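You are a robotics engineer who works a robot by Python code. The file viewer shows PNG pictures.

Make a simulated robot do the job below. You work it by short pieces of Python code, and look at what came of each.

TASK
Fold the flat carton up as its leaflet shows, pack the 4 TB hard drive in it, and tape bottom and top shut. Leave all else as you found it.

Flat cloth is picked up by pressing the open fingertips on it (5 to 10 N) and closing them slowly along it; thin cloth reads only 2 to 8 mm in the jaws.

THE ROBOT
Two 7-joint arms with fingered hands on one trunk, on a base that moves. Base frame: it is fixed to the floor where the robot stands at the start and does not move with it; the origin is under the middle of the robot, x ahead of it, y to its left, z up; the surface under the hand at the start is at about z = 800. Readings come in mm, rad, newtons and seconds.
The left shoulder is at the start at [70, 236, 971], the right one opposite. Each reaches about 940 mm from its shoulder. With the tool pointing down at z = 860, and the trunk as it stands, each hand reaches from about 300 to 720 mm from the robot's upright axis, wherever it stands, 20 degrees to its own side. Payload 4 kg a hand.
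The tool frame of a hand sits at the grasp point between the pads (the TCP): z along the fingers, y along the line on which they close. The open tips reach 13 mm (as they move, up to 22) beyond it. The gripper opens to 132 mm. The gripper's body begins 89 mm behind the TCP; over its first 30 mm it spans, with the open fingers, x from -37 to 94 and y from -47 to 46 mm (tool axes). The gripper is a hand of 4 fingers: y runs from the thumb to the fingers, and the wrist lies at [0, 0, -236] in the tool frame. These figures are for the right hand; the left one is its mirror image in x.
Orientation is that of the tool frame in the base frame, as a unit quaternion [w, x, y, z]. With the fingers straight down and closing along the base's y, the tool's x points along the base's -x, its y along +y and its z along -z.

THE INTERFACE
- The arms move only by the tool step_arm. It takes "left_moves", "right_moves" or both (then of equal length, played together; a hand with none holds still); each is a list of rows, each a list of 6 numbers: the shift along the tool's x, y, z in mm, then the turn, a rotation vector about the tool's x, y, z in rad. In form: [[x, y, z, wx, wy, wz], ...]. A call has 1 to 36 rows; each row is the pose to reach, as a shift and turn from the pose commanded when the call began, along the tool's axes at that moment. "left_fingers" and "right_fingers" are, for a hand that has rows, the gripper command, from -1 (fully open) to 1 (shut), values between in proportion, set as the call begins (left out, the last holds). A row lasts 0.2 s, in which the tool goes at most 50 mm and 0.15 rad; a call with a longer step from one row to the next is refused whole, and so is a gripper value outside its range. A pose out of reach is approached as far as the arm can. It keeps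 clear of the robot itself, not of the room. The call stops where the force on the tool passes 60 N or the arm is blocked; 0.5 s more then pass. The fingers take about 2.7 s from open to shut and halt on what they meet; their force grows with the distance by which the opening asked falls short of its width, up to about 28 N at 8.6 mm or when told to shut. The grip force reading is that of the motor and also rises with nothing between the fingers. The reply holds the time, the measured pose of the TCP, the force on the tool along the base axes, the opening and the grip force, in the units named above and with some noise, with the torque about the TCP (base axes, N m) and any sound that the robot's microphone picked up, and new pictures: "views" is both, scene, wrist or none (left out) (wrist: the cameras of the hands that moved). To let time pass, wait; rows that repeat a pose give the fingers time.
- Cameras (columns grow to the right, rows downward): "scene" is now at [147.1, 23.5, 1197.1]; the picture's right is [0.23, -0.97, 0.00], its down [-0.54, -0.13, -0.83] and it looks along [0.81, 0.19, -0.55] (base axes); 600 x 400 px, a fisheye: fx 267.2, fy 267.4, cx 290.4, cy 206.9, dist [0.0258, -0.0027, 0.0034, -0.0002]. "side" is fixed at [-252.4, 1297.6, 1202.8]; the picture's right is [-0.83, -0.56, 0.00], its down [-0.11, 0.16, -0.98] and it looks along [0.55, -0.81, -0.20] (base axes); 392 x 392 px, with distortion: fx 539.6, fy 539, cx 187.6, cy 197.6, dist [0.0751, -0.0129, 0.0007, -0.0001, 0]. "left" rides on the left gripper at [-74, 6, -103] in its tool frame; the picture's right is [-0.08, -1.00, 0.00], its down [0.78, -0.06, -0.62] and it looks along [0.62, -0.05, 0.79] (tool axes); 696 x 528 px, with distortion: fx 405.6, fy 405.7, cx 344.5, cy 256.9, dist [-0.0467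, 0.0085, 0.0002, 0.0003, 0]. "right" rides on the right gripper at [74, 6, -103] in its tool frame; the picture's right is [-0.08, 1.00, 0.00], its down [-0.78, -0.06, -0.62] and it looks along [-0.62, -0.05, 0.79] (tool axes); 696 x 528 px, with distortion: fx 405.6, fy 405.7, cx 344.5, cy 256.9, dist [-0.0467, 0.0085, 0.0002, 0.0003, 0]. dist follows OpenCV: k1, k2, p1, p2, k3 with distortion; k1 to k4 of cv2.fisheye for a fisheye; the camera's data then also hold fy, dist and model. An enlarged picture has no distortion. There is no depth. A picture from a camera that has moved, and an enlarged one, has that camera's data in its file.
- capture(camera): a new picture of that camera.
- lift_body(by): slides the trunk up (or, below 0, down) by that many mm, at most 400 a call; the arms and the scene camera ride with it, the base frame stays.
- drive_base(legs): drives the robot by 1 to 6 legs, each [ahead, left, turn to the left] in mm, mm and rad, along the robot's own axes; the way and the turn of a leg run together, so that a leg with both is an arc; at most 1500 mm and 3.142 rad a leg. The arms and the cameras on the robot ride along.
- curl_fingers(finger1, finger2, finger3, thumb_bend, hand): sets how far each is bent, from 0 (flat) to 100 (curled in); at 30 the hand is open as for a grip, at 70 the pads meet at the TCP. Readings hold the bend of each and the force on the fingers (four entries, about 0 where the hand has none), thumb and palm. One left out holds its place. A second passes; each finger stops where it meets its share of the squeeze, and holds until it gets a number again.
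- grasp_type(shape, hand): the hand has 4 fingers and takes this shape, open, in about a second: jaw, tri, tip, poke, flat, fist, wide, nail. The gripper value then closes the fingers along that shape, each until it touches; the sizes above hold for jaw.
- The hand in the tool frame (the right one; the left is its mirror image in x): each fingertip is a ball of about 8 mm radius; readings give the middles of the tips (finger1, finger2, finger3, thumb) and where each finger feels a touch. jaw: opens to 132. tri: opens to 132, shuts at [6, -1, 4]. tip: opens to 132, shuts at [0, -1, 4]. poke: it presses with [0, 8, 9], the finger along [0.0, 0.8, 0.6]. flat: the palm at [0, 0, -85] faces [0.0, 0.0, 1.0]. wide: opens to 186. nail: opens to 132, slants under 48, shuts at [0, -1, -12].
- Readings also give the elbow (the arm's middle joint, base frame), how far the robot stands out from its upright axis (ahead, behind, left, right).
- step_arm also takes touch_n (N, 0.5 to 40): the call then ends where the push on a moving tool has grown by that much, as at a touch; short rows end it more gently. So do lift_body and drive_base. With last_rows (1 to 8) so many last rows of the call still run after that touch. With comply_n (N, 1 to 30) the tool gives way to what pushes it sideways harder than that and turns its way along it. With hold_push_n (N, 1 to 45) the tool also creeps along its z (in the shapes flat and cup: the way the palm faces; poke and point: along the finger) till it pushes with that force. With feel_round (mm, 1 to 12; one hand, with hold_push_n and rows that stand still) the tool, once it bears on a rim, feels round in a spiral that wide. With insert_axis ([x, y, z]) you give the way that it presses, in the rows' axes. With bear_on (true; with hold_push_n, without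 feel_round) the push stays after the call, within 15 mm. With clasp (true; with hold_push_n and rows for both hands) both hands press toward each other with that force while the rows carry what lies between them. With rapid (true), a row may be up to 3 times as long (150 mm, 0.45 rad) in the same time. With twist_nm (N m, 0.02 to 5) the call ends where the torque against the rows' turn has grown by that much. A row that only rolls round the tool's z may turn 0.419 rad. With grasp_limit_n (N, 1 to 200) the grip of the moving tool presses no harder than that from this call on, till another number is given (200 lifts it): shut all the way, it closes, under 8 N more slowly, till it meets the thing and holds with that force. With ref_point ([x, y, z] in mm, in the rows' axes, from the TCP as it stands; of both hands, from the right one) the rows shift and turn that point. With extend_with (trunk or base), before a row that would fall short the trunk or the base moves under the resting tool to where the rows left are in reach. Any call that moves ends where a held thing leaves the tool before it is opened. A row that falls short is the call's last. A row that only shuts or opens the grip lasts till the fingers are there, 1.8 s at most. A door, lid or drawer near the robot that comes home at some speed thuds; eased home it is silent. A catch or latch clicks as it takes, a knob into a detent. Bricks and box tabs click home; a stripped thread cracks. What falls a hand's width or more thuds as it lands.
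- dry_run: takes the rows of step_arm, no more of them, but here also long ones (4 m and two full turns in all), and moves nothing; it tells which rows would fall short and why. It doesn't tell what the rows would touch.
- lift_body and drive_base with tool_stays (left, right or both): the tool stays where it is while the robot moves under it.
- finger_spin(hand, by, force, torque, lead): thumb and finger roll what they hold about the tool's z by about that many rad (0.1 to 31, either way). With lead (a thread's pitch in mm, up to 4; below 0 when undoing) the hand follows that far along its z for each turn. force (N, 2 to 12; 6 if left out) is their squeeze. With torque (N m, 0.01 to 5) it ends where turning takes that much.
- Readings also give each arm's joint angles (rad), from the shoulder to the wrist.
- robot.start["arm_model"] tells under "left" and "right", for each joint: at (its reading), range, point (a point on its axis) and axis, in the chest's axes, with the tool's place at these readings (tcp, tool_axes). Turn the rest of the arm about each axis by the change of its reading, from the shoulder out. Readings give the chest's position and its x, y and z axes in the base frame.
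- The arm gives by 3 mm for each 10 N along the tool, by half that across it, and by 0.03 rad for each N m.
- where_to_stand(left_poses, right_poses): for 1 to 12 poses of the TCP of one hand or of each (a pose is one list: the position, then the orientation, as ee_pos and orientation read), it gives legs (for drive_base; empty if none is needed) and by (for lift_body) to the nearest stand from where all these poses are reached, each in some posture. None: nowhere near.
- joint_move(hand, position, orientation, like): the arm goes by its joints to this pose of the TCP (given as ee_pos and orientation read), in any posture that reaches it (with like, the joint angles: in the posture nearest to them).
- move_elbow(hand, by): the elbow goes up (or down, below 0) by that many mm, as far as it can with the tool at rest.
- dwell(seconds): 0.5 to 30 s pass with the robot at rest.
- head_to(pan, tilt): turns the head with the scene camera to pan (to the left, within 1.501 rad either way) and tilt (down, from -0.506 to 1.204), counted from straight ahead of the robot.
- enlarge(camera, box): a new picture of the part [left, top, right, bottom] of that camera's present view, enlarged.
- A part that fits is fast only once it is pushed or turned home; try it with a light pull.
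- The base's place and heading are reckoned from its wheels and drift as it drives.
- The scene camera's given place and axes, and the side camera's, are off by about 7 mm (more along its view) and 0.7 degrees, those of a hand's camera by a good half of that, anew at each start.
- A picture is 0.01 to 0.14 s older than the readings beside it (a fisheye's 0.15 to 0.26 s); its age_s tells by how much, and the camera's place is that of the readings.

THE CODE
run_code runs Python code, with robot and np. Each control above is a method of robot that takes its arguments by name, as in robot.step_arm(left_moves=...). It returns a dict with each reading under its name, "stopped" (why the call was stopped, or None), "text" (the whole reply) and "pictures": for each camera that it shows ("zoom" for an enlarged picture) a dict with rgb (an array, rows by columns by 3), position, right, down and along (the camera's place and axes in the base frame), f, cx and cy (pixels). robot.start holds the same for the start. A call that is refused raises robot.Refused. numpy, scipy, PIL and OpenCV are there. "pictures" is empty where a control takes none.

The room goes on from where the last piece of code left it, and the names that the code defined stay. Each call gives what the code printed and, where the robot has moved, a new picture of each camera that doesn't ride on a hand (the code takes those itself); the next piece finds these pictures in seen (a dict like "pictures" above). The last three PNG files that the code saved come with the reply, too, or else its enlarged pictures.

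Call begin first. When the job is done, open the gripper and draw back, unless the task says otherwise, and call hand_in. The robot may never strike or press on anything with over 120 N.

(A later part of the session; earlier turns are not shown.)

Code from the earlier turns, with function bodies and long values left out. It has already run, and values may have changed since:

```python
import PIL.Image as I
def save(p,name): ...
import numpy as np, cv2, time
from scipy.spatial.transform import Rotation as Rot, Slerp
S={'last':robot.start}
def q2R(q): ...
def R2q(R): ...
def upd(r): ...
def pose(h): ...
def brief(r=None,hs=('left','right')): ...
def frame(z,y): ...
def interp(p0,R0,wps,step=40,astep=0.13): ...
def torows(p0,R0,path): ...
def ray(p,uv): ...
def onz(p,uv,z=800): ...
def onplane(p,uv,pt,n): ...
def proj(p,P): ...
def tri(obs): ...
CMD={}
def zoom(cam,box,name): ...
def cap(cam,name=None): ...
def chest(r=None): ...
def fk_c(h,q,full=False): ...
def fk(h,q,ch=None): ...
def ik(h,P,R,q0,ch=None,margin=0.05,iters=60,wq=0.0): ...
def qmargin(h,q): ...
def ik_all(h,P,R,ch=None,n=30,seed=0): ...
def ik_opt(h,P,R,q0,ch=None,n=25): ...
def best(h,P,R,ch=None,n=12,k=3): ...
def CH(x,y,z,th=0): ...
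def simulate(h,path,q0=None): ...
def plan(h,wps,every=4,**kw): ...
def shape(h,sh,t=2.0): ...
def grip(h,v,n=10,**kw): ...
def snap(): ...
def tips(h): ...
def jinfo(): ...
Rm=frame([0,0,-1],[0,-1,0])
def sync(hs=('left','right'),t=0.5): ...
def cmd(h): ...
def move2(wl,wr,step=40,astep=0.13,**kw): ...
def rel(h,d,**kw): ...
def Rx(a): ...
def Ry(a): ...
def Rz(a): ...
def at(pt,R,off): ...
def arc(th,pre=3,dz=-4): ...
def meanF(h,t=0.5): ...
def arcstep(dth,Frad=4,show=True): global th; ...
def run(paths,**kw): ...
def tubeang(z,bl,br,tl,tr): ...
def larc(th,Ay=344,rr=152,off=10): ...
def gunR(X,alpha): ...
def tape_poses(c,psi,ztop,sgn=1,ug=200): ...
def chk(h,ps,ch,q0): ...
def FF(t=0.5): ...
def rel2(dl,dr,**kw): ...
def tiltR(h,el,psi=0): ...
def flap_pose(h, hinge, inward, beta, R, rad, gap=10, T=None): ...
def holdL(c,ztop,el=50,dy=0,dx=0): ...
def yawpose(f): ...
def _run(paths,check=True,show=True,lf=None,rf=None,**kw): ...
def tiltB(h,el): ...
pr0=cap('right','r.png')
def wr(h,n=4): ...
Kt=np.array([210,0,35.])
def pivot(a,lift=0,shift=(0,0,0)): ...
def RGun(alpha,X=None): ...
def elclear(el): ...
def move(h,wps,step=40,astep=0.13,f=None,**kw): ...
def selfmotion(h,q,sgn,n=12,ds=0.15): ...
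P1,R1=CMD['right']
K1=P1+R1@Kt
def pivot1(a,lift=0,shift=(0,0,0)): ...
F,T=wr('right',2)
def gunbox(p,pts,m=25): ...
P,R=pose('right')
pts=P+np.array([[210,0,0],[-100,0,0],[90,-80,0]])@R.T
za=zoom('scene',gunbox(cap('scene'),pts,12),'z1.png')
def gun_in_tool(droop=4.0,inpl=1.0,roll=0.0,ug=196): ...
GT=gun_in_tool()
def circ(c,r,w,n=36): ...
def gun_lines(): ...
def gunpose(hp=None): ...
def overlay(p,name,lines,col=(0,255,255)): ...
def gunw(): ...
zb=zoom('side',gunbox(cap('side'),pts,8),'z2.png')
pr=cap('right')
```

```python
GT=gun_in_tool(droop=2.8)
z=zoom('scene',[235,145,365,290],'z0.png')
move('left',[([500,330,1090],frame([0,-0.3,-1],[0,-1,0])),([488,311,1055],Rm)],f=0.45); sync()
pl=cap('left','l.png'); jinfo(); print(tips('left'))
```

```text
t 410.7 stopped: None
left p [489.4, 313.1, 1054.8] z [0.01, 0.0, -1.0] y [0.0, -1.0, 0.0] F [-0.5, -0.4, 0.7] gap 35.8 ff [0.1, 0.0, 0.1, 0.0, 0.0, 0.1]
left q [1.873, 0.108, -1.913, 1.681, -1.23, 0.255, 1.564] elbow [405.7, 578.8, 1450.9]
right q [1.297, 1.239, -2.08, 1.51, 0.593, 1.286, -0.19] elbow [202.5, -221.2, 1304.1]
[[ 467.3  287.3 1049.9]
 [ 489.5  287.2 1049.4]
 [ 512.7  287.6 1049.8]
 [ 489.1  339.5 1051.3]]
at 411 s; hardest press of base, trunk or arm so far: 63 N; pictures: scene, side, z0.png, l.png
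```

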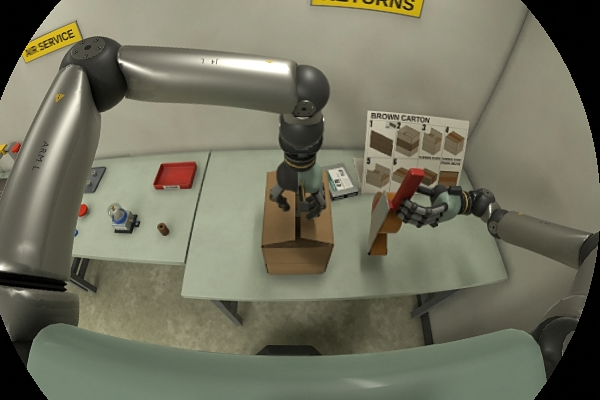

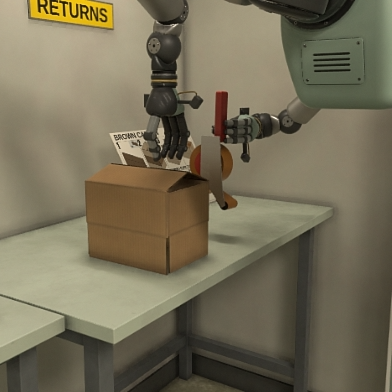

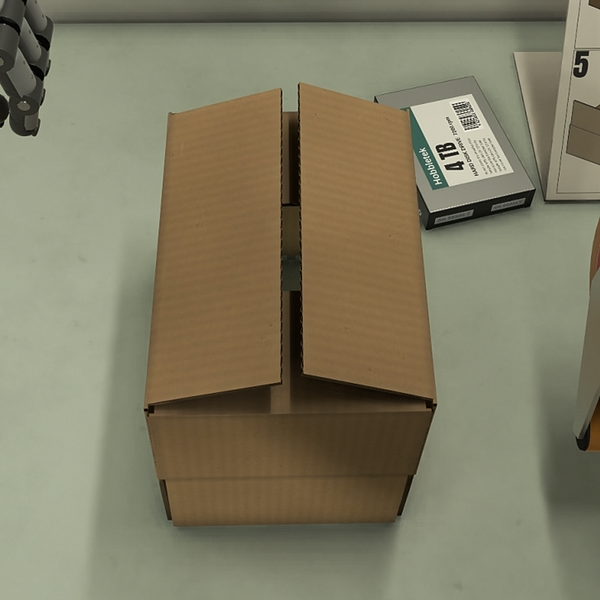

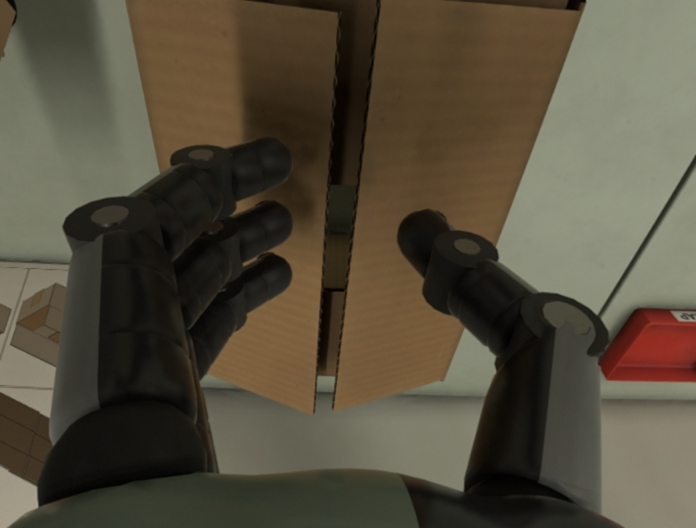

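```python
Hc=onz(z,[(145,410),(436,405),(168,113),(410,110)],989); print(Hc)
print('near wall',onz(z,[(148,416),(433,412)],985))
BC=Hc.mean(0); d=(Hc[2]+Hc[3]-Hc[0]-Hc[1]); yaw=np.degrees(np.arctan2(d[1],d[0])); print(BC,yaw,np.linalg.norm(d)/2)
move('left',[([488,330,1075],Rm),([490,480,1090],frame([0,-0.3,-1],[0,-1,0]))],show=False)
BOX=dict(c=BC[:2].copy(),yaw=yaw,top=990.5,half=123)
def gp(s,dz,alpha,lat=0):
    # hand pose that puts the roller's middle at s along the seam (toward the robot), dz over the top
    X=Rz(BOX['yaw'])@np.array([-1.,0,0]); u,v,w=gunR(X,alpha); Rg=np.column_stack([u,v,w])
    o=np.array([BOX['c'][0],BOX['c'][1],BOX['top']+dz])+X*s+w*lat
    R=Rg@GT[1].T; return (o-R@GT[0],R)
def roller():
    o,Rg=gunpose(); X=Rz(BOX['yaw'])@np.array([-1.,0,0]); d=o-np.array([BOX['c'][0],BOX['c'][1],BOX['top']])
    return np.array([d@X,d[2],d@np.cross(X,[0,0,1]),np.degrees(np.arctan2(Rg[2,0],Rg[:,0]@X))])
wp=[gp(0,75,85,-200),gp(-100,70,85,0)]
plan('right',wp+[gp(-160,50,82),gp(-150,-48,82),gp(-136,13,85),gp(0,13,85),gp(120,13,38),gp(136,-50,38),gp(136,-50,65)],every=5)
```

```text
[[418.1 401.7 989. ]
 [422.5 229.9 989. ]
 [655.7 401.5 989. ]
 [659.6 227.  989. ]]
near wall [[416.3 400.1 985. ]
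 [419.9 231.4 985. ]]
[539. 315. 989.] -0.3665489028520716 237.35821452393532
[1.41, 1.25, -2.11, 1.55, 0.54, 1.26, -0.19] 0.0 [ 206.7 -223.  1320.8]
[1.73, 1.15, -2.06, 1.6, 0.35, 1.11, -0.09] 0.0 [ 242.7 -207.7 1370. ]
[1.6, 0.71, -1.94, 1.36, 0.37, 0.89, -0.02] 0.0 [ 356.3 -106.8 1356.4]
[1.33, 0.51, -1.87, 0.95, 0.48, 1.07, -0.11] 0.0 [ 380.1  -45.5 1274.2]
[1.59, 0.82, -2.07, 1.61, 0.41, 0.77, -0.16] 0.0 [ 333.  -135.7 1349.3]
[1.71, 1.09, -2.39, 2.23, 0.38, 0.48, -0.99] 0.0 [ 256.6 -199.7 1361.5]
[1.37, 1.13, -2.52, 2.37, 0.42, 0.42, -1.82] 0.0 [ 230.3 -209.  1301.4]
[1.54, 1.14, -2.37, 2.3, 0.33, 0.45, -1.07] 0.0 [ 239.9 -208.2 1331.7]
every row is in reach
right fingertips at the last pose, as now bent (base frame): [[345.0, 317.0, 1104.0], [334.0, 317.0, 1125.0], [324.0, 318.0, 1146.0], [364.0, 315.0, 1140.0]]
at 413 s; hardest press of base, trunk or arm so far: 63 N; pictures: scene, side
```

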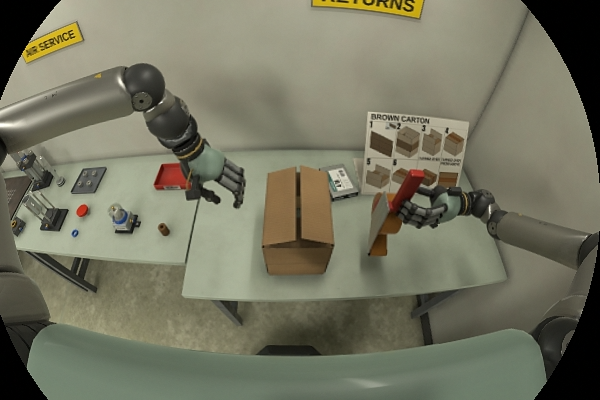

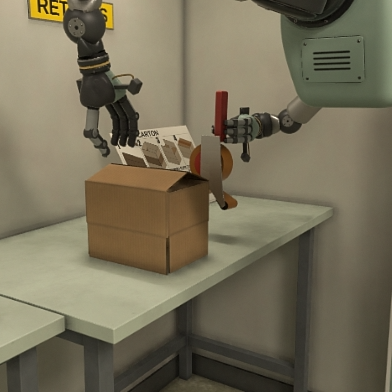

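```python
BOX['c']=np.array([540.,311.5]); BOX['yaw']=-0.7
r=upd(robot.lift_body(by=80,tool_stays='both'))
r=upd(robot.move_elbow(hand='right',by=-120)); sync(); jinfo()
move('right',[gp(40,-60,88,-200),gp(0,75,85,-200),gp(-100,72,85,0),gp(-160,60,85,0),gp(-160,25,85,0)],step=25); sync(); print(roller()); jinfo()
o,Rg=gunpose()
za=zoom('scene',gunbox(cap('scene'),[o+[0,0,100],o+[-80,0,-30]],14),'z1.png')
zb=zoom('side',gunbox(cap('side'),[o+[0,0,130],o+[-100,0,-60]],8),'z2.png')
overlay(za,'z3.png',gunw())
```

```text
left q [1.789, 0.778, -2.011, 1.953, -0.983, 0.159, 1.168] elbow [333.7, 795.0, 1479.2]
right q [0.785, 0.942, -1.129, 1.021, -1.433, 1.311, -1.854] elbow [240.8, -165.8, 1284.3]
t 423.5 stopped: None
right p [713.9, 302.1, 1214.0] z [0.02, 1.0, -0.04] y [-0.99, 0.01, -0.11] F [-0.3, 0.4, -4.2] gap 16.5 ff [10.9, 8.1, 7.7, 0.0, 26.2, 0.0]
[-160.2   25.5   -1.5   85. ]
left q [1.789, 0.78, -2.011, 1.957, -0.981, 0.155, 1.169] elbow [328.4, 794.7, 1481.4]
right q [1.258, 0.346, -1.255, 0.572, -0.956, 1.161, -1.237] elbow [394.4, 11.2, 1342.9]
at 424 s; hardest press of base, trunk or arm so far: 63 N; pictures: scene, side, z1.png, z2.png, z3.png
```

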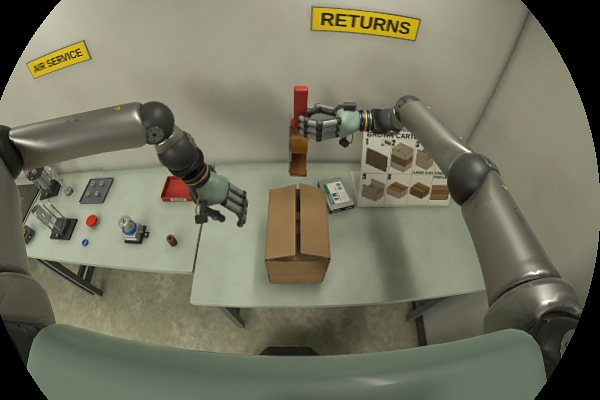

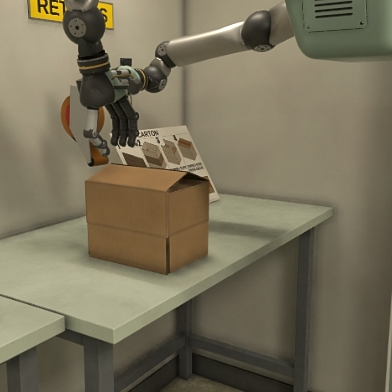

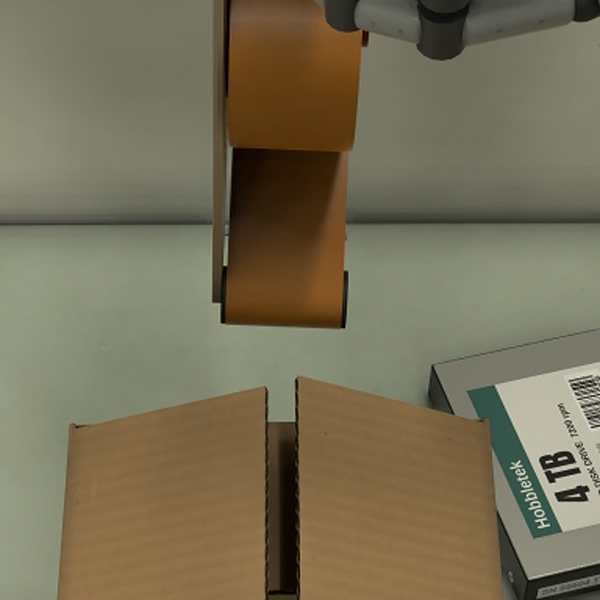

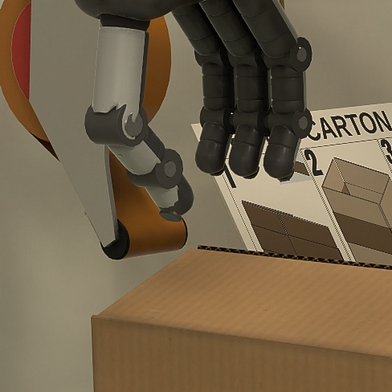

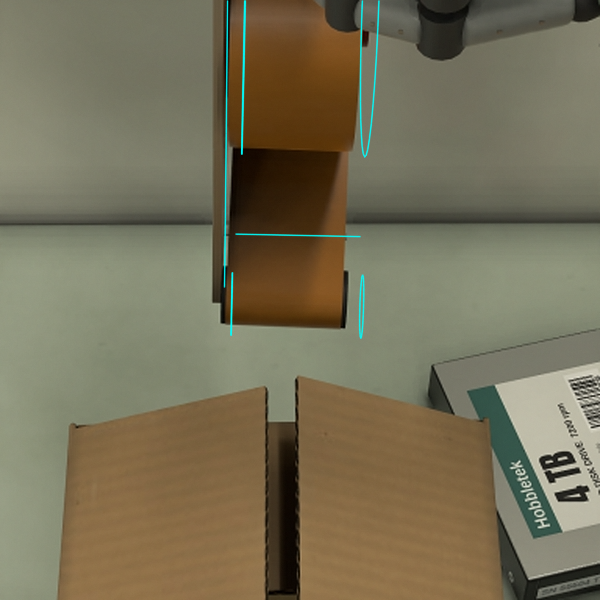

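```python
for ro in (-2,0,2):
    GT=gun_in_tool(droop=2.8,roll=ro); o,Rg=gunpose(); u=proj(za,[o+Rg[:,2]*26,o-Rg[:,2]*26]); print(ro,u.tolist(),np.degrees(np.arctan2(*(u[1]-u[0])[::-1])))
move('left',[([488,330,1075],Rm),([488,312,1050],Rm)],show=False); sync(('left',))
for zt in (1035,1022,1012,1006):
    move('left',[([488,312,zt],Rm)],step=4,show=False); F=meanF('left'); print(zt,F,S['last']['left_finger forces'],tips('left')[[1,3]].tolist())
```

```text
-2 [[236.3272978202719, 305.3772745616426], [361.402452915363, 304.4602417719434]] -0.420076769277479
0 [[233.64350253205436, 303.61296362381677], [358.7801541641828, 306.18914131016874]] 1.1793767813156153
2 [[231.0407292534142, 301.777282930237], [356.0775682834219, 307.8432565363114]] 2.7774407117400335
1035 [-0.   0.  -0.1] [0.0, 0.1, 0.1, 0.0, 0.0, 0.1] [[487.9842345995426, 286.23235118532745, 1026.5443497573544], [488.3606795470886, 339.7166568835192, 1029.4679320092916]]
1022 [-0.6 -0.4  2.6] [0.9, 0.0, 0.4, 0.0, 0.7, 0.0] [[487.71871255673676, 284.2280688351051, 1015.9437216316188], [486.61207344304523, 338.21811016456786, 1017.7632784773798]]
1012 [0.2 0.3 3.4] [2.1, 0.0, 0.0, 0.1, 1.5, 0.0] [[489.1372120557589, 284.31860602787947, 1006.4969860602788], [488.6259546809064, 338.9129773404532, 1008.0113297734046]]
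1006 [-0.2  0.4  5.6] [2.7, 0.1, 0.0, 0.0, 2.0, 0.1] [[488.4372120557589, 285.81860602787947, 1001.5969860602787], [489.0227403451931, 339.11137017259654, 1003.514913701726]]
at 433 s; hardest press of base, trunk or arm so far: 63 N; pictures: scene, side
```

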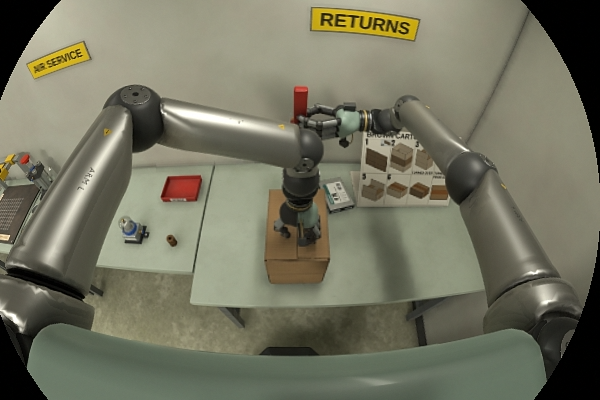

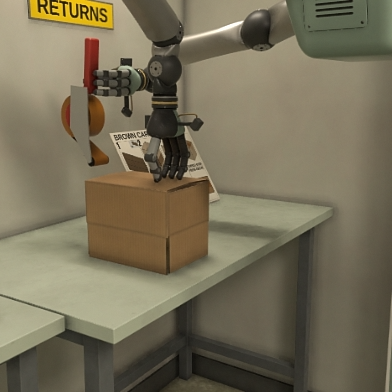

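```python
GT=gun_in_tool(droop=2.8,roll=1.4)
def press(h,target,d=(0,0,-1),k=0.35,n=8,mx=3):
    d=np.array(d,float)
    for i in range(n):
        F=meanF(h); e=target+F@d
        if abs(e)<1.2: break
        rel(h,d*np.clip(e*k,-mx,mx),show=False,stop_ok=True)
    print(h,'F',F,S['last'][h+'_finger forces'],tips(h)[:,2])
press('left',14)
move('right',[gp(-160,25,84,1),gp(-158,-48,84,1)],step=15); sync(('right',)); print(roller()); jinfo()
F0,T0=wr('right'); print(F0,np.round(T0,2).tolist(),S['last']['right_finger forces'])
zb=zoom('side',[45,90,175,220],'z2.png'); pr=cap('right','r.png')
```

```text
left F [-2.4  0.4 14.5] [4.8, 2.4, 1.9, 0.0, 5.1, 0.0] [997.9 998.2 997.9 999.1]
t 439.7 stopped: None
right p [707.8, 308.9, 1141.2] z [-0.01, 1.0, -0.06] y [-0.99, -0.02, -0.12] F [0.6, -0.1, -4.3] gap 16.6 ff [11.1, 7.9, 8.0, 0.0, 26.6, 0.1]
[-157.6  -47.6    2.1   84. ]
left q [1.625, 0.045, -2.04, 1.538, -1.105, 0.061, 1.491] elbow [418.8, 560.6, 1444.9]
right q [1.213, 0.204, -1.531, 0.325, -0.597, 1.405, -1.068] elbow [396.4, 60.7, 1320.4]
[ 0.1 -0.  -4.2] [-0.04, 0.12, 0.0] [11.2, 7.9, 8.0, 0.0, 26.6, 0.1]
at 442 s; hardest press of base, trunk or arm so far: 63 N; pictures: scene, side, z2.png, r.png
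```

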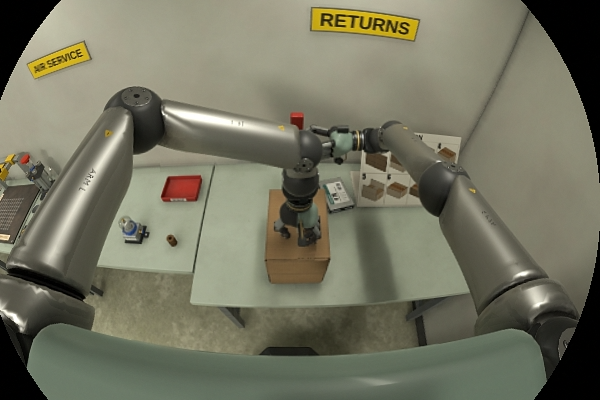

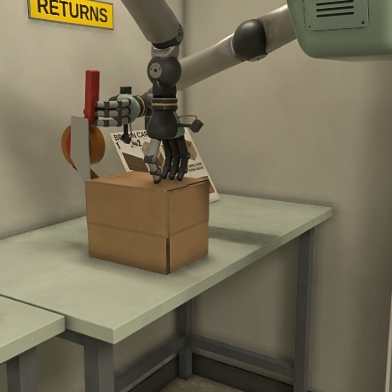

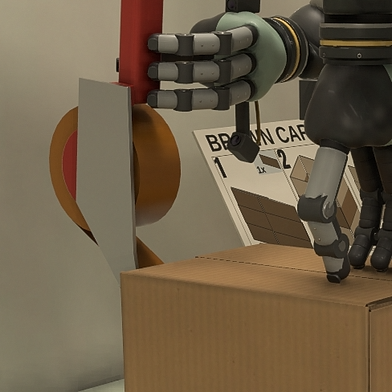

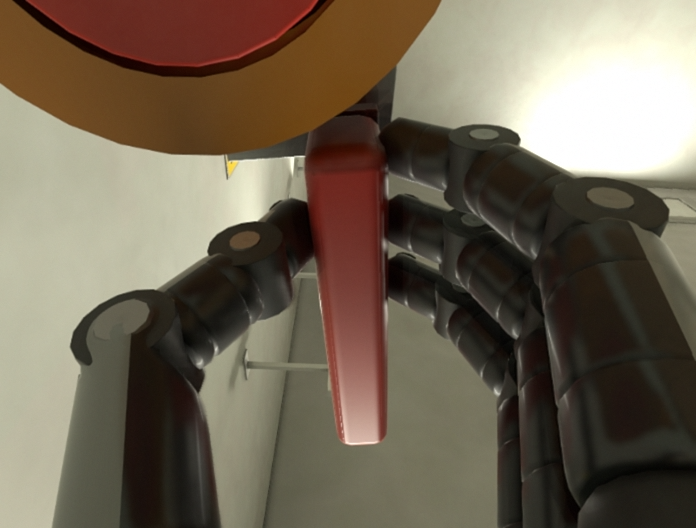

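```python
def handle_px(p=None):
    p=p or cap('right'); im=np.array(p['rgb']).astype(float)
    m=((im[...,0]>1.45*im[...,1])&(im[...,0]>1.45*im[...,2])&(np.abs(im[...,1]-im[...,2])<0.25*im[...,0])&(im[...,0]>35))
    m[:, :290]=0; m[:,410:]=0; m[:170]=0
    n,lab,st,_=cv2.connectedComponentsWithStats(cv2.morphologyEx(m.astype('uint8'),cv2.MORPH_CLOSE,np.ones((5,5))))
    m=lab==1+np.argmax(st[1:,4]); out=[]
    for r0 in (185,400):
        c=np.where(m[r0:r0+10].any(0))[0]; out.append(((c.min()+c.max())/2) if len(c) else -1)
    return out+[int(np.where(m.any(1))[0].max())]
def gstat(tag=''):
    a,b=FF(); r=S['last']; print(tag,'roller',roller(),'F',b-F0,'T',np.round(r['right_wrist_torque'],2).tolist(),'ff',r['right_finger forces'][:5],'gap',r['right_finger_gap'],'L',a)
    for l in r['text'].split('\n'):
        if any(k in l.lower() for k in ['sound','heard','thud','click','microph','tape']): print('  !',l)
    return b-F0
def gmove(wps,**kw):
    kw.setdefault('show',False); r=move('right',[gp(*w) for w in wps],**kw)
    for l in r['text'].split('\n'):
        if any(k in l.lower() for k in ['sound','heard','thud','click','microph','tape']): print('  !!',l)
    return r
print(handle_px(pr0),handle_px(pr))
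s=-146
while s<-112:
    gmove([(s,-48,84,1)],step=3); F=gstat(s)
    if F[0]>2.6: break
    s+=3
print(handle_px()); pr=cap('right','r.png'); zb=zoom('side',[45,90,175,220],'z2.png')
```

```text
[np.float64(346.5), np.float64(365.5), 437] [np.float64(345.0), np.float64(359.5), 440]
-146 roller [-147.1  -47.5    2.    84.1] F [ 0.1 -0.3  0.2] T [-0.04, 0.12, 0.0] ff [11.2, 7.8, 7.9, 0.0, 26.4] gap 16.6 L [-1.9  0.1 14.1]
-143 roller [-144.1  -47.3    0.9   84.1] F [-0.2  0.   0.3] T [-0.01, 0.12, -0.01] ff [11.2, 7.8, 8.1, 0.1, 26.5] gap 16.6 L [-1.7  0.2 13.8]
-140 roller [-140.3  -48.3    1.9   84. ] F [-0.   0.2  0.1] T [-0.04, 0.12, -0.01] ff [11.5, 7.6, 8.1, 0.0, 26.7] gap 16.5 L [-2.3  0.2 13.8]
-137 roller [-137.   -46.8    2.2   84. ] F [0.2 0.1 0. ] T [-0.04, 0.13, 0.0] ff [11.5, 7.7, 8.0, 0.0, 26.8] gap 16.5 L [-1.5 -0.1 14. ]
-134 roller [-136.   -47.9    2.6   83.9] F [0.3 0.  0.3] T [-0.02, 0.04, 0.0] ff [10.9, 7.8, 8.9, 0.0, 27.4] gap 16.5 L [-1.7 -0.2 13.7]
-131 roller [-130.8  -47.4    2.3   84. ] F [1.2 0.4 0.1] T [-0.01, -0.1, -0.01] ff [9.9, 7.6, 9.8, 0.0, 28.1] gap 16.5 L [-2.1 -0.2 13.8]
-128 roller [-128.   -47.     2.2   83.9] F [ 1.5 -0.   0.3] T [0.0, -0.21, 0.01] ff [9.5, 8.4, 10.0, 0.1, 28.7] gap 16.7 L [-1.6  0.1 14.7]
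-125 roller [-126.8  -47.8    1.3   83.8] F [1.6 0.4 0.1] T [0.01, -0.21, 0.04] ff [9.3, 8.3, 10.2, 0.1, 28.9] gap 16.7 L [-0.5 -0.7 13.5]
-122 roller [-124.1  -47.9    1.8   83.6] F [ 2.2 -0.   0.4] T [0.01, -0.26, 0.01] ff [8.5, 8.6, 10.6, 0.0, 29.0] gap 16.7 L [-0.9 -0.9 13.4]
-119 roller [-120.5  -48.2    2.3   83.6] F [ 2.6 -0.1  0.4] T [0.0, -0.39, 0.01] ff [8.1, 8.5, 11.0, 0.1, 29.5] gap 16.7 L [-1.1 -0.9 13.7]
[np.float64(337.5), np.float64(375.5), 436]
at 455 s; hardest press of base, trunk or arm so far: 63 N; pictures: scene, side, r.png, z2.png
```

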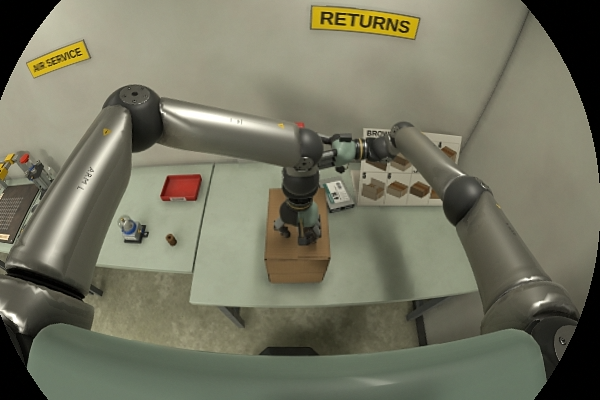

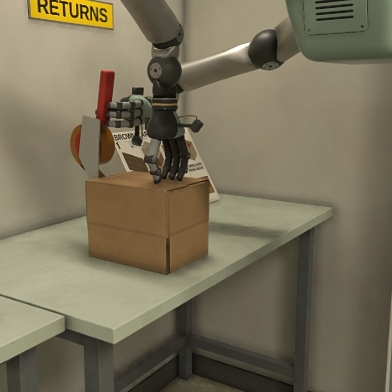

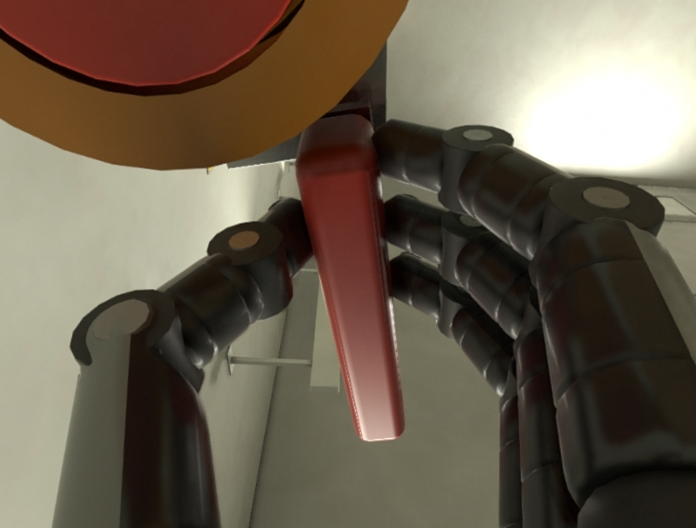

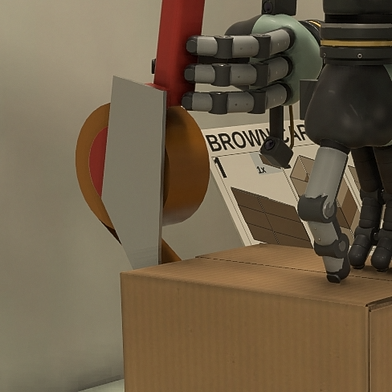

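```python
gmove([(-113,-48,89,1)],step=3,astep=0.02); gstat('press'); print(handle_px())
for dz in (-40,-30,-20):
    gmove([(-115,dz,89,1)],step=3); gstat(dz)
print(handle_px()); zb=zoom('side',[45,90,175,220],'z2.png')
```

```text
press roller [-115.4  -48.4    2.4   88.2] F [ 2.8 -0.1 -0.1] T [-0.01, -0.43, 0.01] ff [7.3, 8.5, 11.7, 0.0, 29.9] gap 16.8 L [-1.  0. 14.]
[np.float64(336.0), np.float64(379.5), 435]
-40 roller [-118.5  -39.1    2.4   88.4] F [2.5 0.2 0.1] T [-0.02, -0.34, 0.03] ff [7.5, 8.6, 11.0, 0.1, 29.0] gap 16.7 L [-0.7 -0.4 13.2]
-30 roller [-118.3  -29.4    3.1   88.4] F [ 2.5 -0.  -0.3] T [-0.06, -0.32, 0.03] ff [7.0, 8.6, 11.2, 0.1, 28.9] gap 16.8 L [-1.4 -0.4 14.2]
-20 roller [-117.6  -20.6    1.4   88.5] F [ 2.5 -0.2 -0.3] T [-0.02, -0.38, 0.0] ff [6.8, 8.7, 11.4, 0.0, 28.8] gap 16.7 L [-1.6 -0.5 13.5]
[np.float64(337.5), np.float64(377.5), 439]
at 462 s; hardest press of base, trunk or arm so far: 63 N; pictures: scene, side, z2.png
```

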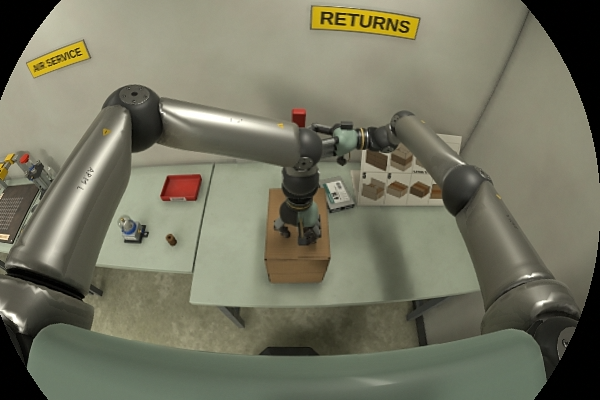

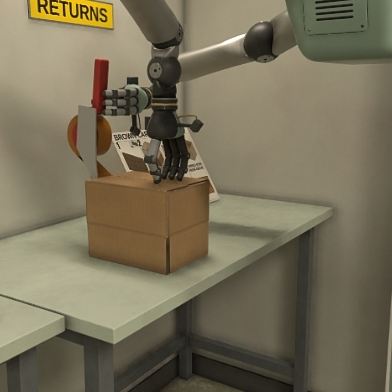

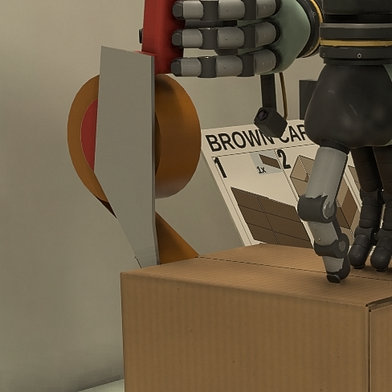

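```python
gmove([(-115,-6,89,1)],step=3); gstat(-6)
gmove([(-126,2,89,1)],step=3); gstat(2)
gmove([(-133,12,89,1)],step=3); gstat(12)
gmove([(-133,26,89,1)],step=3); gstat(26)
print(handle_px()); zb=zoom('side',[65,135,135,205],'z2.png')
```

```text
-6 roller [-119.1   -7.1    3.5   88.5] F [2.1 0.  0.3] T [-0.05, -0.32, 0.03] ff [7.2, 8.6, 11.0, 0.1, 28.8] gap 16.7 L [-0.8 -0.3 13.5]
2 roller [-125.9    2.6    1.5   89.1] F [0.1 0.1 0.1] T [-0.01, 0.1, 0.01] ff [9.0, 8.0, 9.1, 0.1, 26.2] gap 16.5 L [-0.9 -0.2 13. ]
12 roller [-133.2   13.4    1.9   89.2] F [-0.3  0.3 -0.3] T [0.0, 0.11, 0.01] ff [9.3, 8.1, 8.9, 0.1, 26.1] gap 16.5 L [-0.4  0.2 13.6]
26 roller [-133.5   27.     2.8   88.9] F [-0.3  0.3  0.2] T [-0.03, 0.1, -0.02] ff [9.6, 7.9, 8.9, 0.1, 26.2] gap 16.5 L [-0.5 -0.4 14.1]
[np.float64(344.0), np.float64(362.5), 443]
at 470 s; hardest press of base, trunk or arm so far: 63 N; pictures: scene, side, z2.png
```

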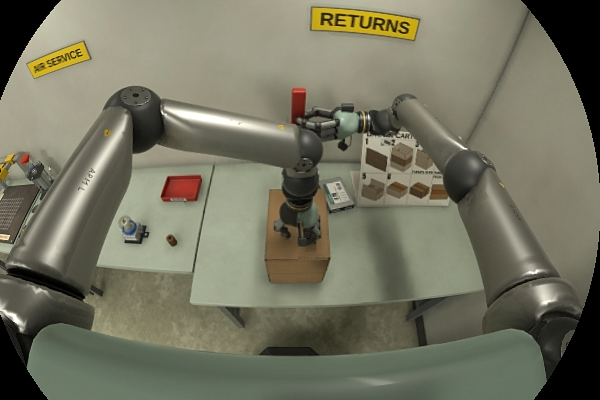

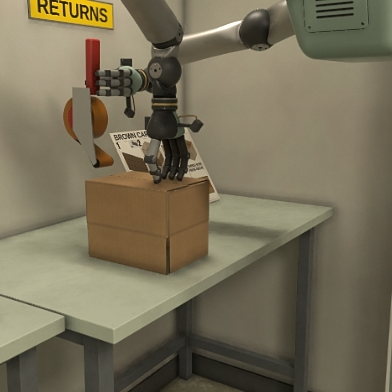

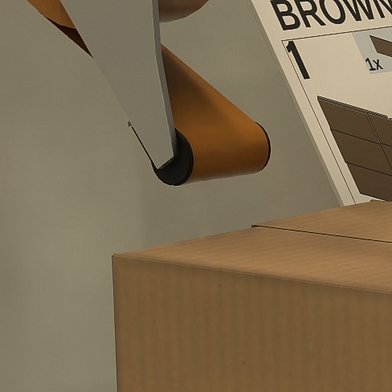

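```python
gmove([(-150,20,85,1),(-150,-48,85,1),(-134,-48,85,1)],step=8); gstat('touch')
Pw,Rw=CMD['right']
def rollhand(Pw,Rw,dl): 
    return (Pw,Rot.from_rotvec(Rw[:,2]*np.radians(dl)).as_matrix()@Rw)
for dl in (4,8,11,14,17):
    move('right',[rollhand(Pw,Rw,dl)],astep=0.02,show=False); F=gstat(dl); print(handle_px())
    if F[0]>4.2: break
pr=cap('right','r.png'); zb=zoom('side',[45,90,175,220],'z2.png')
```

```text
touch roller [-133.1  -47.6    3.    84.9] F [-0.2 -0.1 -0.1] T [-0.06, 0.09, 0.02] ff [9.9, 8.1, 8.4, 0.0, 26.0] gap 16.5 L [-0.6 -0.6 12.7]
4 roller [-122.8  -45.     2.7   88.6] F [ 1.9 -0.2  0.2] T [-0.01, -0.2, 0.0] ff [8.5, 7.8, 10.0, 0.0, 27.8] gap 16.6 L [-0.4 -0.3 13.5]
[np.float64(339.5), np.float64(373.5), 438]
8 roller [-113.2  -44.5    3.8   91.7] F [ 3.   0.2 -0.2] T [-0.02, -0.49, 0.02] ff [7.2, 8.2, 11.8, 0.0, 29.7] gap 16.7 L [-1.  -0.1 13.4]
[np.float64(335.5), np.float64(383.0), 435]
11 roller [-103.1  -42.7    0.7   94.7] F [ 3.7  0.4 -0.2] T [0.0, -0.56, 0.06] ff [6.0, 8.3, 13.6, 0.0, 31.2] gap 17.2 L [-1.1 -0.5 14.5]
[np.float64(331.5), np.float64(370.0), 435]
14 roller [-95.2 -41.5   0.7  97.3] F [ 4.4 -0.  -0.4] T [-0.02, -0.71, 0.0] ff [4.7, 7.9, 15.8, 0.1, 32.4] gap 16.9 L [-1.2 -0.7 13.7]
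[np.float64(329.0), np.float64(378.0), 433]
at 480 s; hardest press of base, trunk or arm so far: 63 N; pictures: scene, side, r.png, z2.png
```

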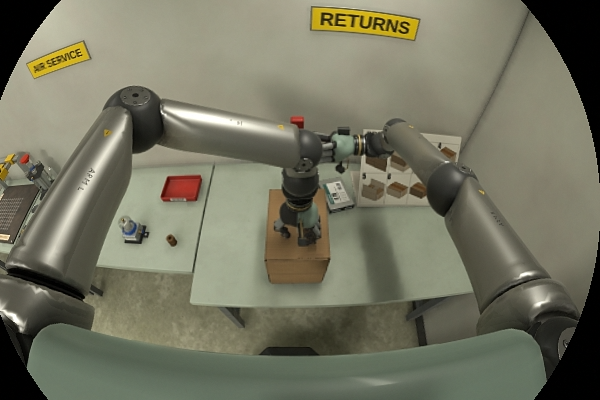

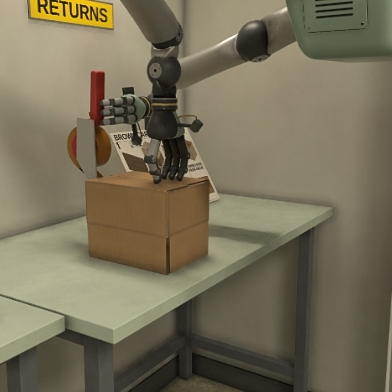

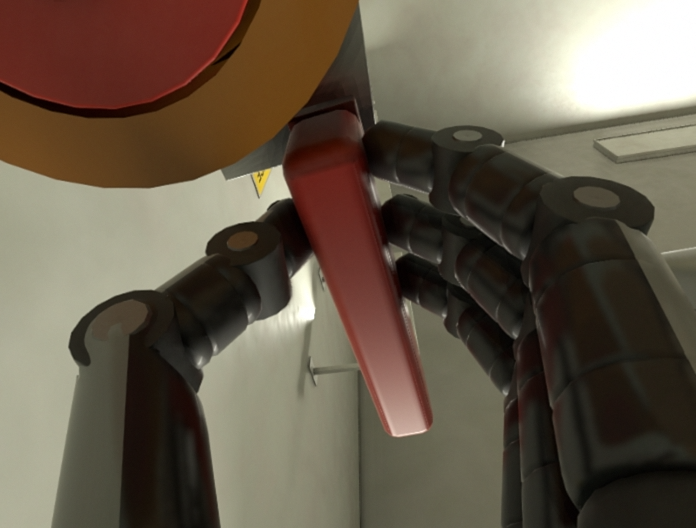

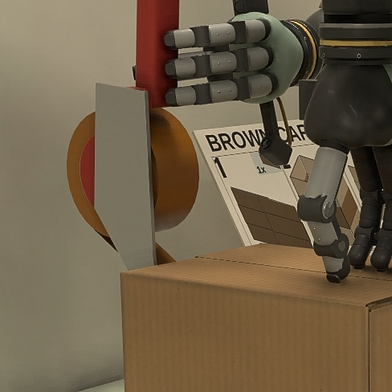

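```python
move('right',[rollhand(Pw,Rw,18.5)],astep=0.02,show=False); F=gstat('18.5')
for i in range(3):
    rel('right',[0,0,12],step=3,show=False); F=gstat(i)
pr=cap('right','r.png'); zb=zoom('side',[45,90,175,220],'z2.png')
```

```text
18.5 roller [-79.7 -34.3  -0.2 101.7] F [5.7 0.2 0.9] T [-0.01, -0.99, 0.07] ff [2.4, 9.1, 19.2, 0.0, 36.0] gap 17.0 L [-1.3  0.4 14.3]
0 roller [-81.1 -24.2  -0.3 101.6] F [ 5.2  0.2 -0.1] T [-0.02, -0.96, 0.03] ff [2.2, 8.9, 18.9, 0.0, 35.1] gap 16.9 L [-1.6 -0.5 13.8]
1 roller [-80.3 -11.   -0.8 101.5] F [ 5.1 -0.  -0.5] T [0.02, -0.97, 0.0] ff [1.4, 8.8, 19.8, 0.0, 35.2] gap 17.2 L [-1.2 -0.1 14.5]
2 roller [-80.6   0.1  -1.  101.6] F [ 5.6  0.2 -0.6] T [-0.01, -0.95, 0.01] ff [0.8, 9.1, 19.6, 0.0, 34.5] gap 17.1 L [-1.2  0.1 13.9]
at 487 s; hardest press of base, trunk or arm so far: 63 N; pictures: scene, side, r.png, z2.png
```

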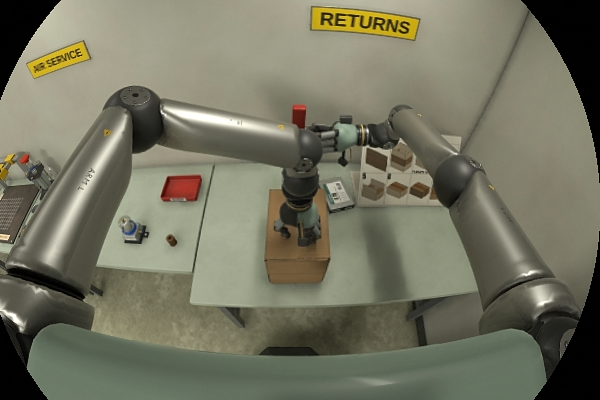

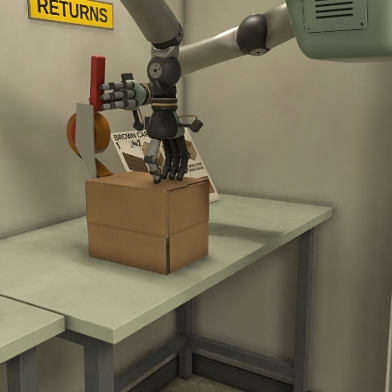

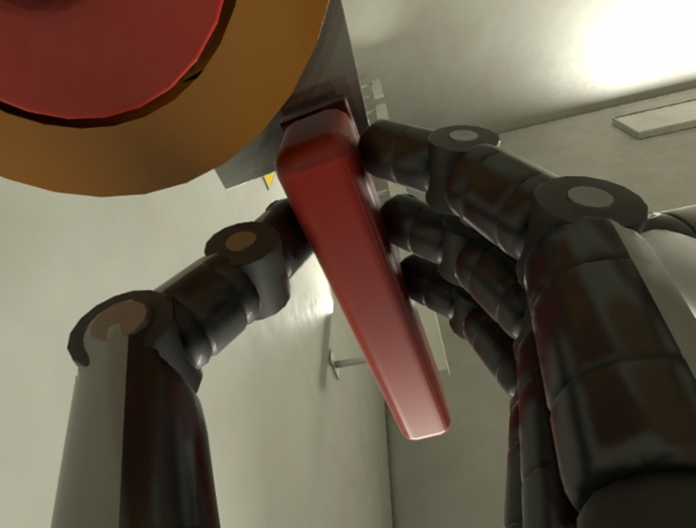

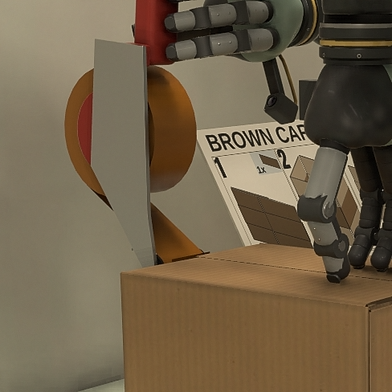

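```python
move('right',[(CMD['right'][0],Rw)],astep=0.03,show=False); gstat('unwound')
gmove([(-133,8,85,1)],step=3); gstat(8)
gmove([(-133,26,85,1)],step=3); gstat(26)
print(handle_px()); zb=zoom('side',[65,135,135,205],'z2.png'); pr=cap('right','r.png')
```

```text
unwound roller [-133.8  -12.3    1.    85.2] F [-0.4 -0.2 -0.2] T [-0.01, 0.13, -0.01] ff [6.8, 8.5, 11.3, 0.0, 26.1] gap 17.5 L [-0.4 -0.  13.2]
8 roller [-131.8   10.2    0.1   85.2] F [ 0.2  0.2 -0. ] T [-0.08, 0.1, -0.01] ff [8.2, 8.3, 10.7, 0.1, 26.7] gap 17.5 L [-0.3 -0.2 13.5]
26 roller [-131.3   27.4    1.3   85.2] F [-0.5 -0.1 -0.2] T [-0.03, 0.16, -0.02] ff [8.3, 8.5, 9.9, 0.1, 26.3] gap 17.6 L [ 0.2 -0.4 12.6]
[np.float64(344.0), np.float64(370.0), 444]
at 495 s; hardest press of base, trunk or arm so far: 63 N; pictures: scene, side, z2.png, r.png
```

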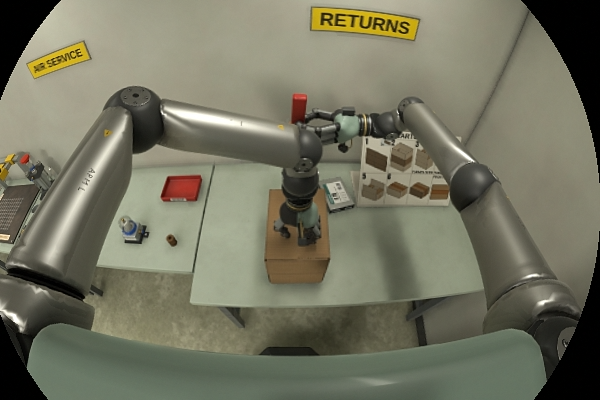

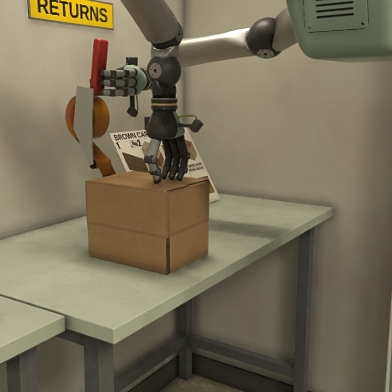

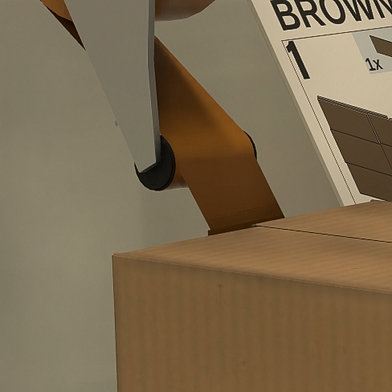

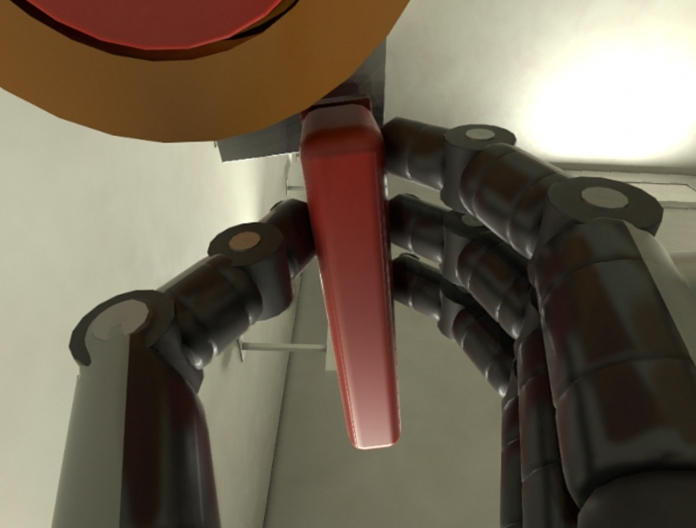

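```python
GT=gun_in_tool(droop=2.8,roll=1.4,inpl=-1.5,ug=199); print(roller())
gmove([(-128,22,81,1),(-121,17,81,1)],step=3); gstat('over')
dz=17
for i in range(8):
    dz-=1.5
    gmove([(-121,dz,81,1)],step=3); F=gstat(dz)
    if F[2]>6: break
print(handle_px()); zb=zoom('side',[65,135,135,205],'z2.png')
```

```text
[-140.3   23.9    1.5   82.7]
over roller [-121.3   18.     2.4   81.1] F [0.  0.3 0.3] T [-0.03, 0.17, 0.01] ff [9.4, 8.4, 9.8, 0.1, 26.9] gap 17.3 L [-0.  -0.3 13.2]
15.5 roller [-120.8   15.5    2.4   81.1] F [ 0.  -0.3  0.4] T [-0.03, 0.13, -0.01] ff [9.4, 8.4, 9.6, 0.1, 26.8] gap 17.3 L [-0.2 -0.3 13.7]
14.0 roller [-120.2   13.3    2.4   81.1] F [-0.2  0.1  0.1] T [-0.07, 0.18, 0.02] ff [9.2, 8.0, 8.7, 0.0, 25.2] gap 17.0 L [-0.9 -0.2 13.4]
12.5 roller [-122.    12.6    1.3   81. ] F [-0.4 -0.4 -0.1] T [-0.03, 0.14, -0.01] ff [9.3, 8.0, 8.8, 0.0, 25.1] gap 17.0 L [-0.3  0.5 13.5]
11.0 roller [-121.7   11.9    1.3   81. ] F [-0.4  0.2  0. ] T [-0.02, 0.12, 0.01] ff [10.0, 8.8, 8.6, 0.1, 26.7] gap 17.6 L [-0.7 -0.8 13.3]
9.5 roller [-121.4   11.6    3.3   81. ] F [-0.1 -0.2  0.6] T [-0.05, 0.15, 0.01] ff [10.2, 8.8, 8.5, 0.0, 26.6] gap 17.6 L [-0.3  0.  13.4]
8.0 roller [-121.3    8.8    1.9   81.1] F [-0.2 -0.1  0.2] T [-0.03, 0.16, 0.02] ff [10.0, 8.8, 8.5, 0.0, 26.6] gap 17.6 L [-0.1  0.1 13.3]
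6.5 roller [-120.9    8.2    1.4   81.1] F [ 0.1  0.3 -0.1] T [-0.05, 0.17, -0.01] ff [10.0, 8.8, 8.7, 0.1, 26.7] gap 17.6 L [-0.6 -0.1 12.9]
5.0 roller [-121.5    5.4    1.8   81.1] F [-0.1  0.2  3. ] T [-0.01, 0.12, 0.01] ff [9.9, 8.7, 8.5, 0.1, 27.0] gap 17.6 L [ 0.2 -0.3 13.6]
[np.float64(341.5), np.float64(368.5), 439]
at 507 s; hardest press of base, trunk or arm so far: 63 N; pictures: scene, side, z2.png
```

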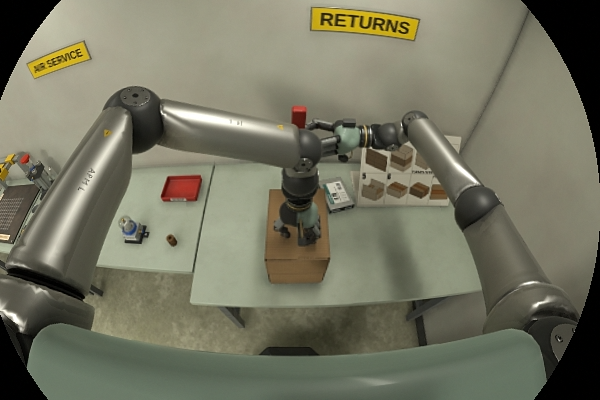

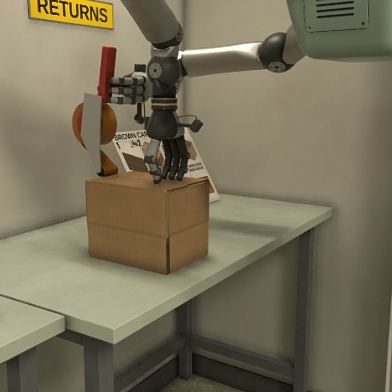

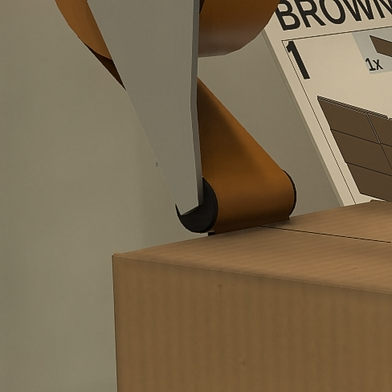

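```python
GT=gun_in_tool(droop=2.8,roll=1.4,inpl=-2.5,ug=193.5); print(roller())
def rollto(s0,s1,dz,al,N=7,ds=6,lat=1,verbose=True):
    n=max(1,int(round(abs(s1-s0)/ds)))
    for i in range(1,n+1):
        s=s0+(s1-s0)*i/n; a=al if np.isscalar(al) else al[0]+(al[1]-al[0])*i/n
        gmove([(s,dz,a,lat)],step=3,astep=0.03)
        F=gstat('%.0f %.1f'%(s,dz)) if verbose else FF()[1]-F0
        dz+=float(np.clip((F[2]-N)*0.25,-1.5,1.5))
    return dz
dz=rollto(-124,-94,11.0,81,ds=4)
print(handle_px()); zb=zoom('side',[65,135,145,215],'z2.png')
```

```text
[-124.1   10.8    1.9   80.1]
-120 11.0 roller [-120.1   12.5    2.1   80.9] F [-0.4  0.3  1.5] T [-0.04, 0.13, 0.03] ff [9.9, 8.7, 8.7, 0.1, 26.8] gap 17.6 L [ 0.2  0.1 13.4]
-116 9.6 roller [-117.2   11.     1.4   80.7] F [ 0.3 -0.1  3.3] T [-0.03, 0.07, 0.01] ff [9.4, 8.6, 8.9, 0.0, 27.1] gap 17.6 L [-0.6  0.1 13. ]
  !! heard: rip
-113 8.7 roller [-111.7   11.1    1.6   80.6] F [0.6 0.8 7.5] T [0.03, 0.0, 0.02] ff [9.3, 7.8, 8.7, 0.0, 26.9] gap 16.9 L [ 0.2 -0.4 13.4]
-109 8.8 roller [-109.5   11.1    3.    80.5] F [0.6 0.3 6.8] T [0.01, -0.07, -0.03] ff [8.6, 7.9, 8.9, 0.0, 27.0] gap 16.9 L [ 0.6 -0.9 12.4]
-105 8.8 roller [-106.5   10.6    2.9   80.5] F [0.3 0.2 7.1] T [-0.01, -0.03, 0.02] ff [8.5, 8.0, 9.3, 0.1, 26.9] gap 16.9 L [ 0.3 -0.1 13. ]
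-102 8.8 roller [-104.3   11.5    3.5   80.4] F [ 0.9 -0.1  6.9] T [-0.01, -0.09, -0.03] ff [8.6, 8.1, 9.4, 0.0, 27.4] gap 16.9 L [ 1.  -0.5 13. ]
-98 8.8 roller [-98.3  11.4   3.   80.5] F [0.5 0.2 7.5] T [-0.04, -0.08, -0.03] ff [8.6, 8.0, 9.3, 0.1, 27.4] gap 16.8 L [ 0.4 -0.4 12.9]
  !! heard: rip
-94 8.9 roller [-96.2  10.9   2.6  80.5] F [1.  0.2 6.4] T [-0.02, -0.04, 0.01] ff [8.0, 8.0, 9.8, 0.1, 26.9] gap 16.5 L [-0.1  0.  13.3]
[np.float64(339.5), np.float64(374.0), 435]
at 518 s; hardest press of base, trunk or arm so far: 63 N; pictures: scene, side, z2.png
```

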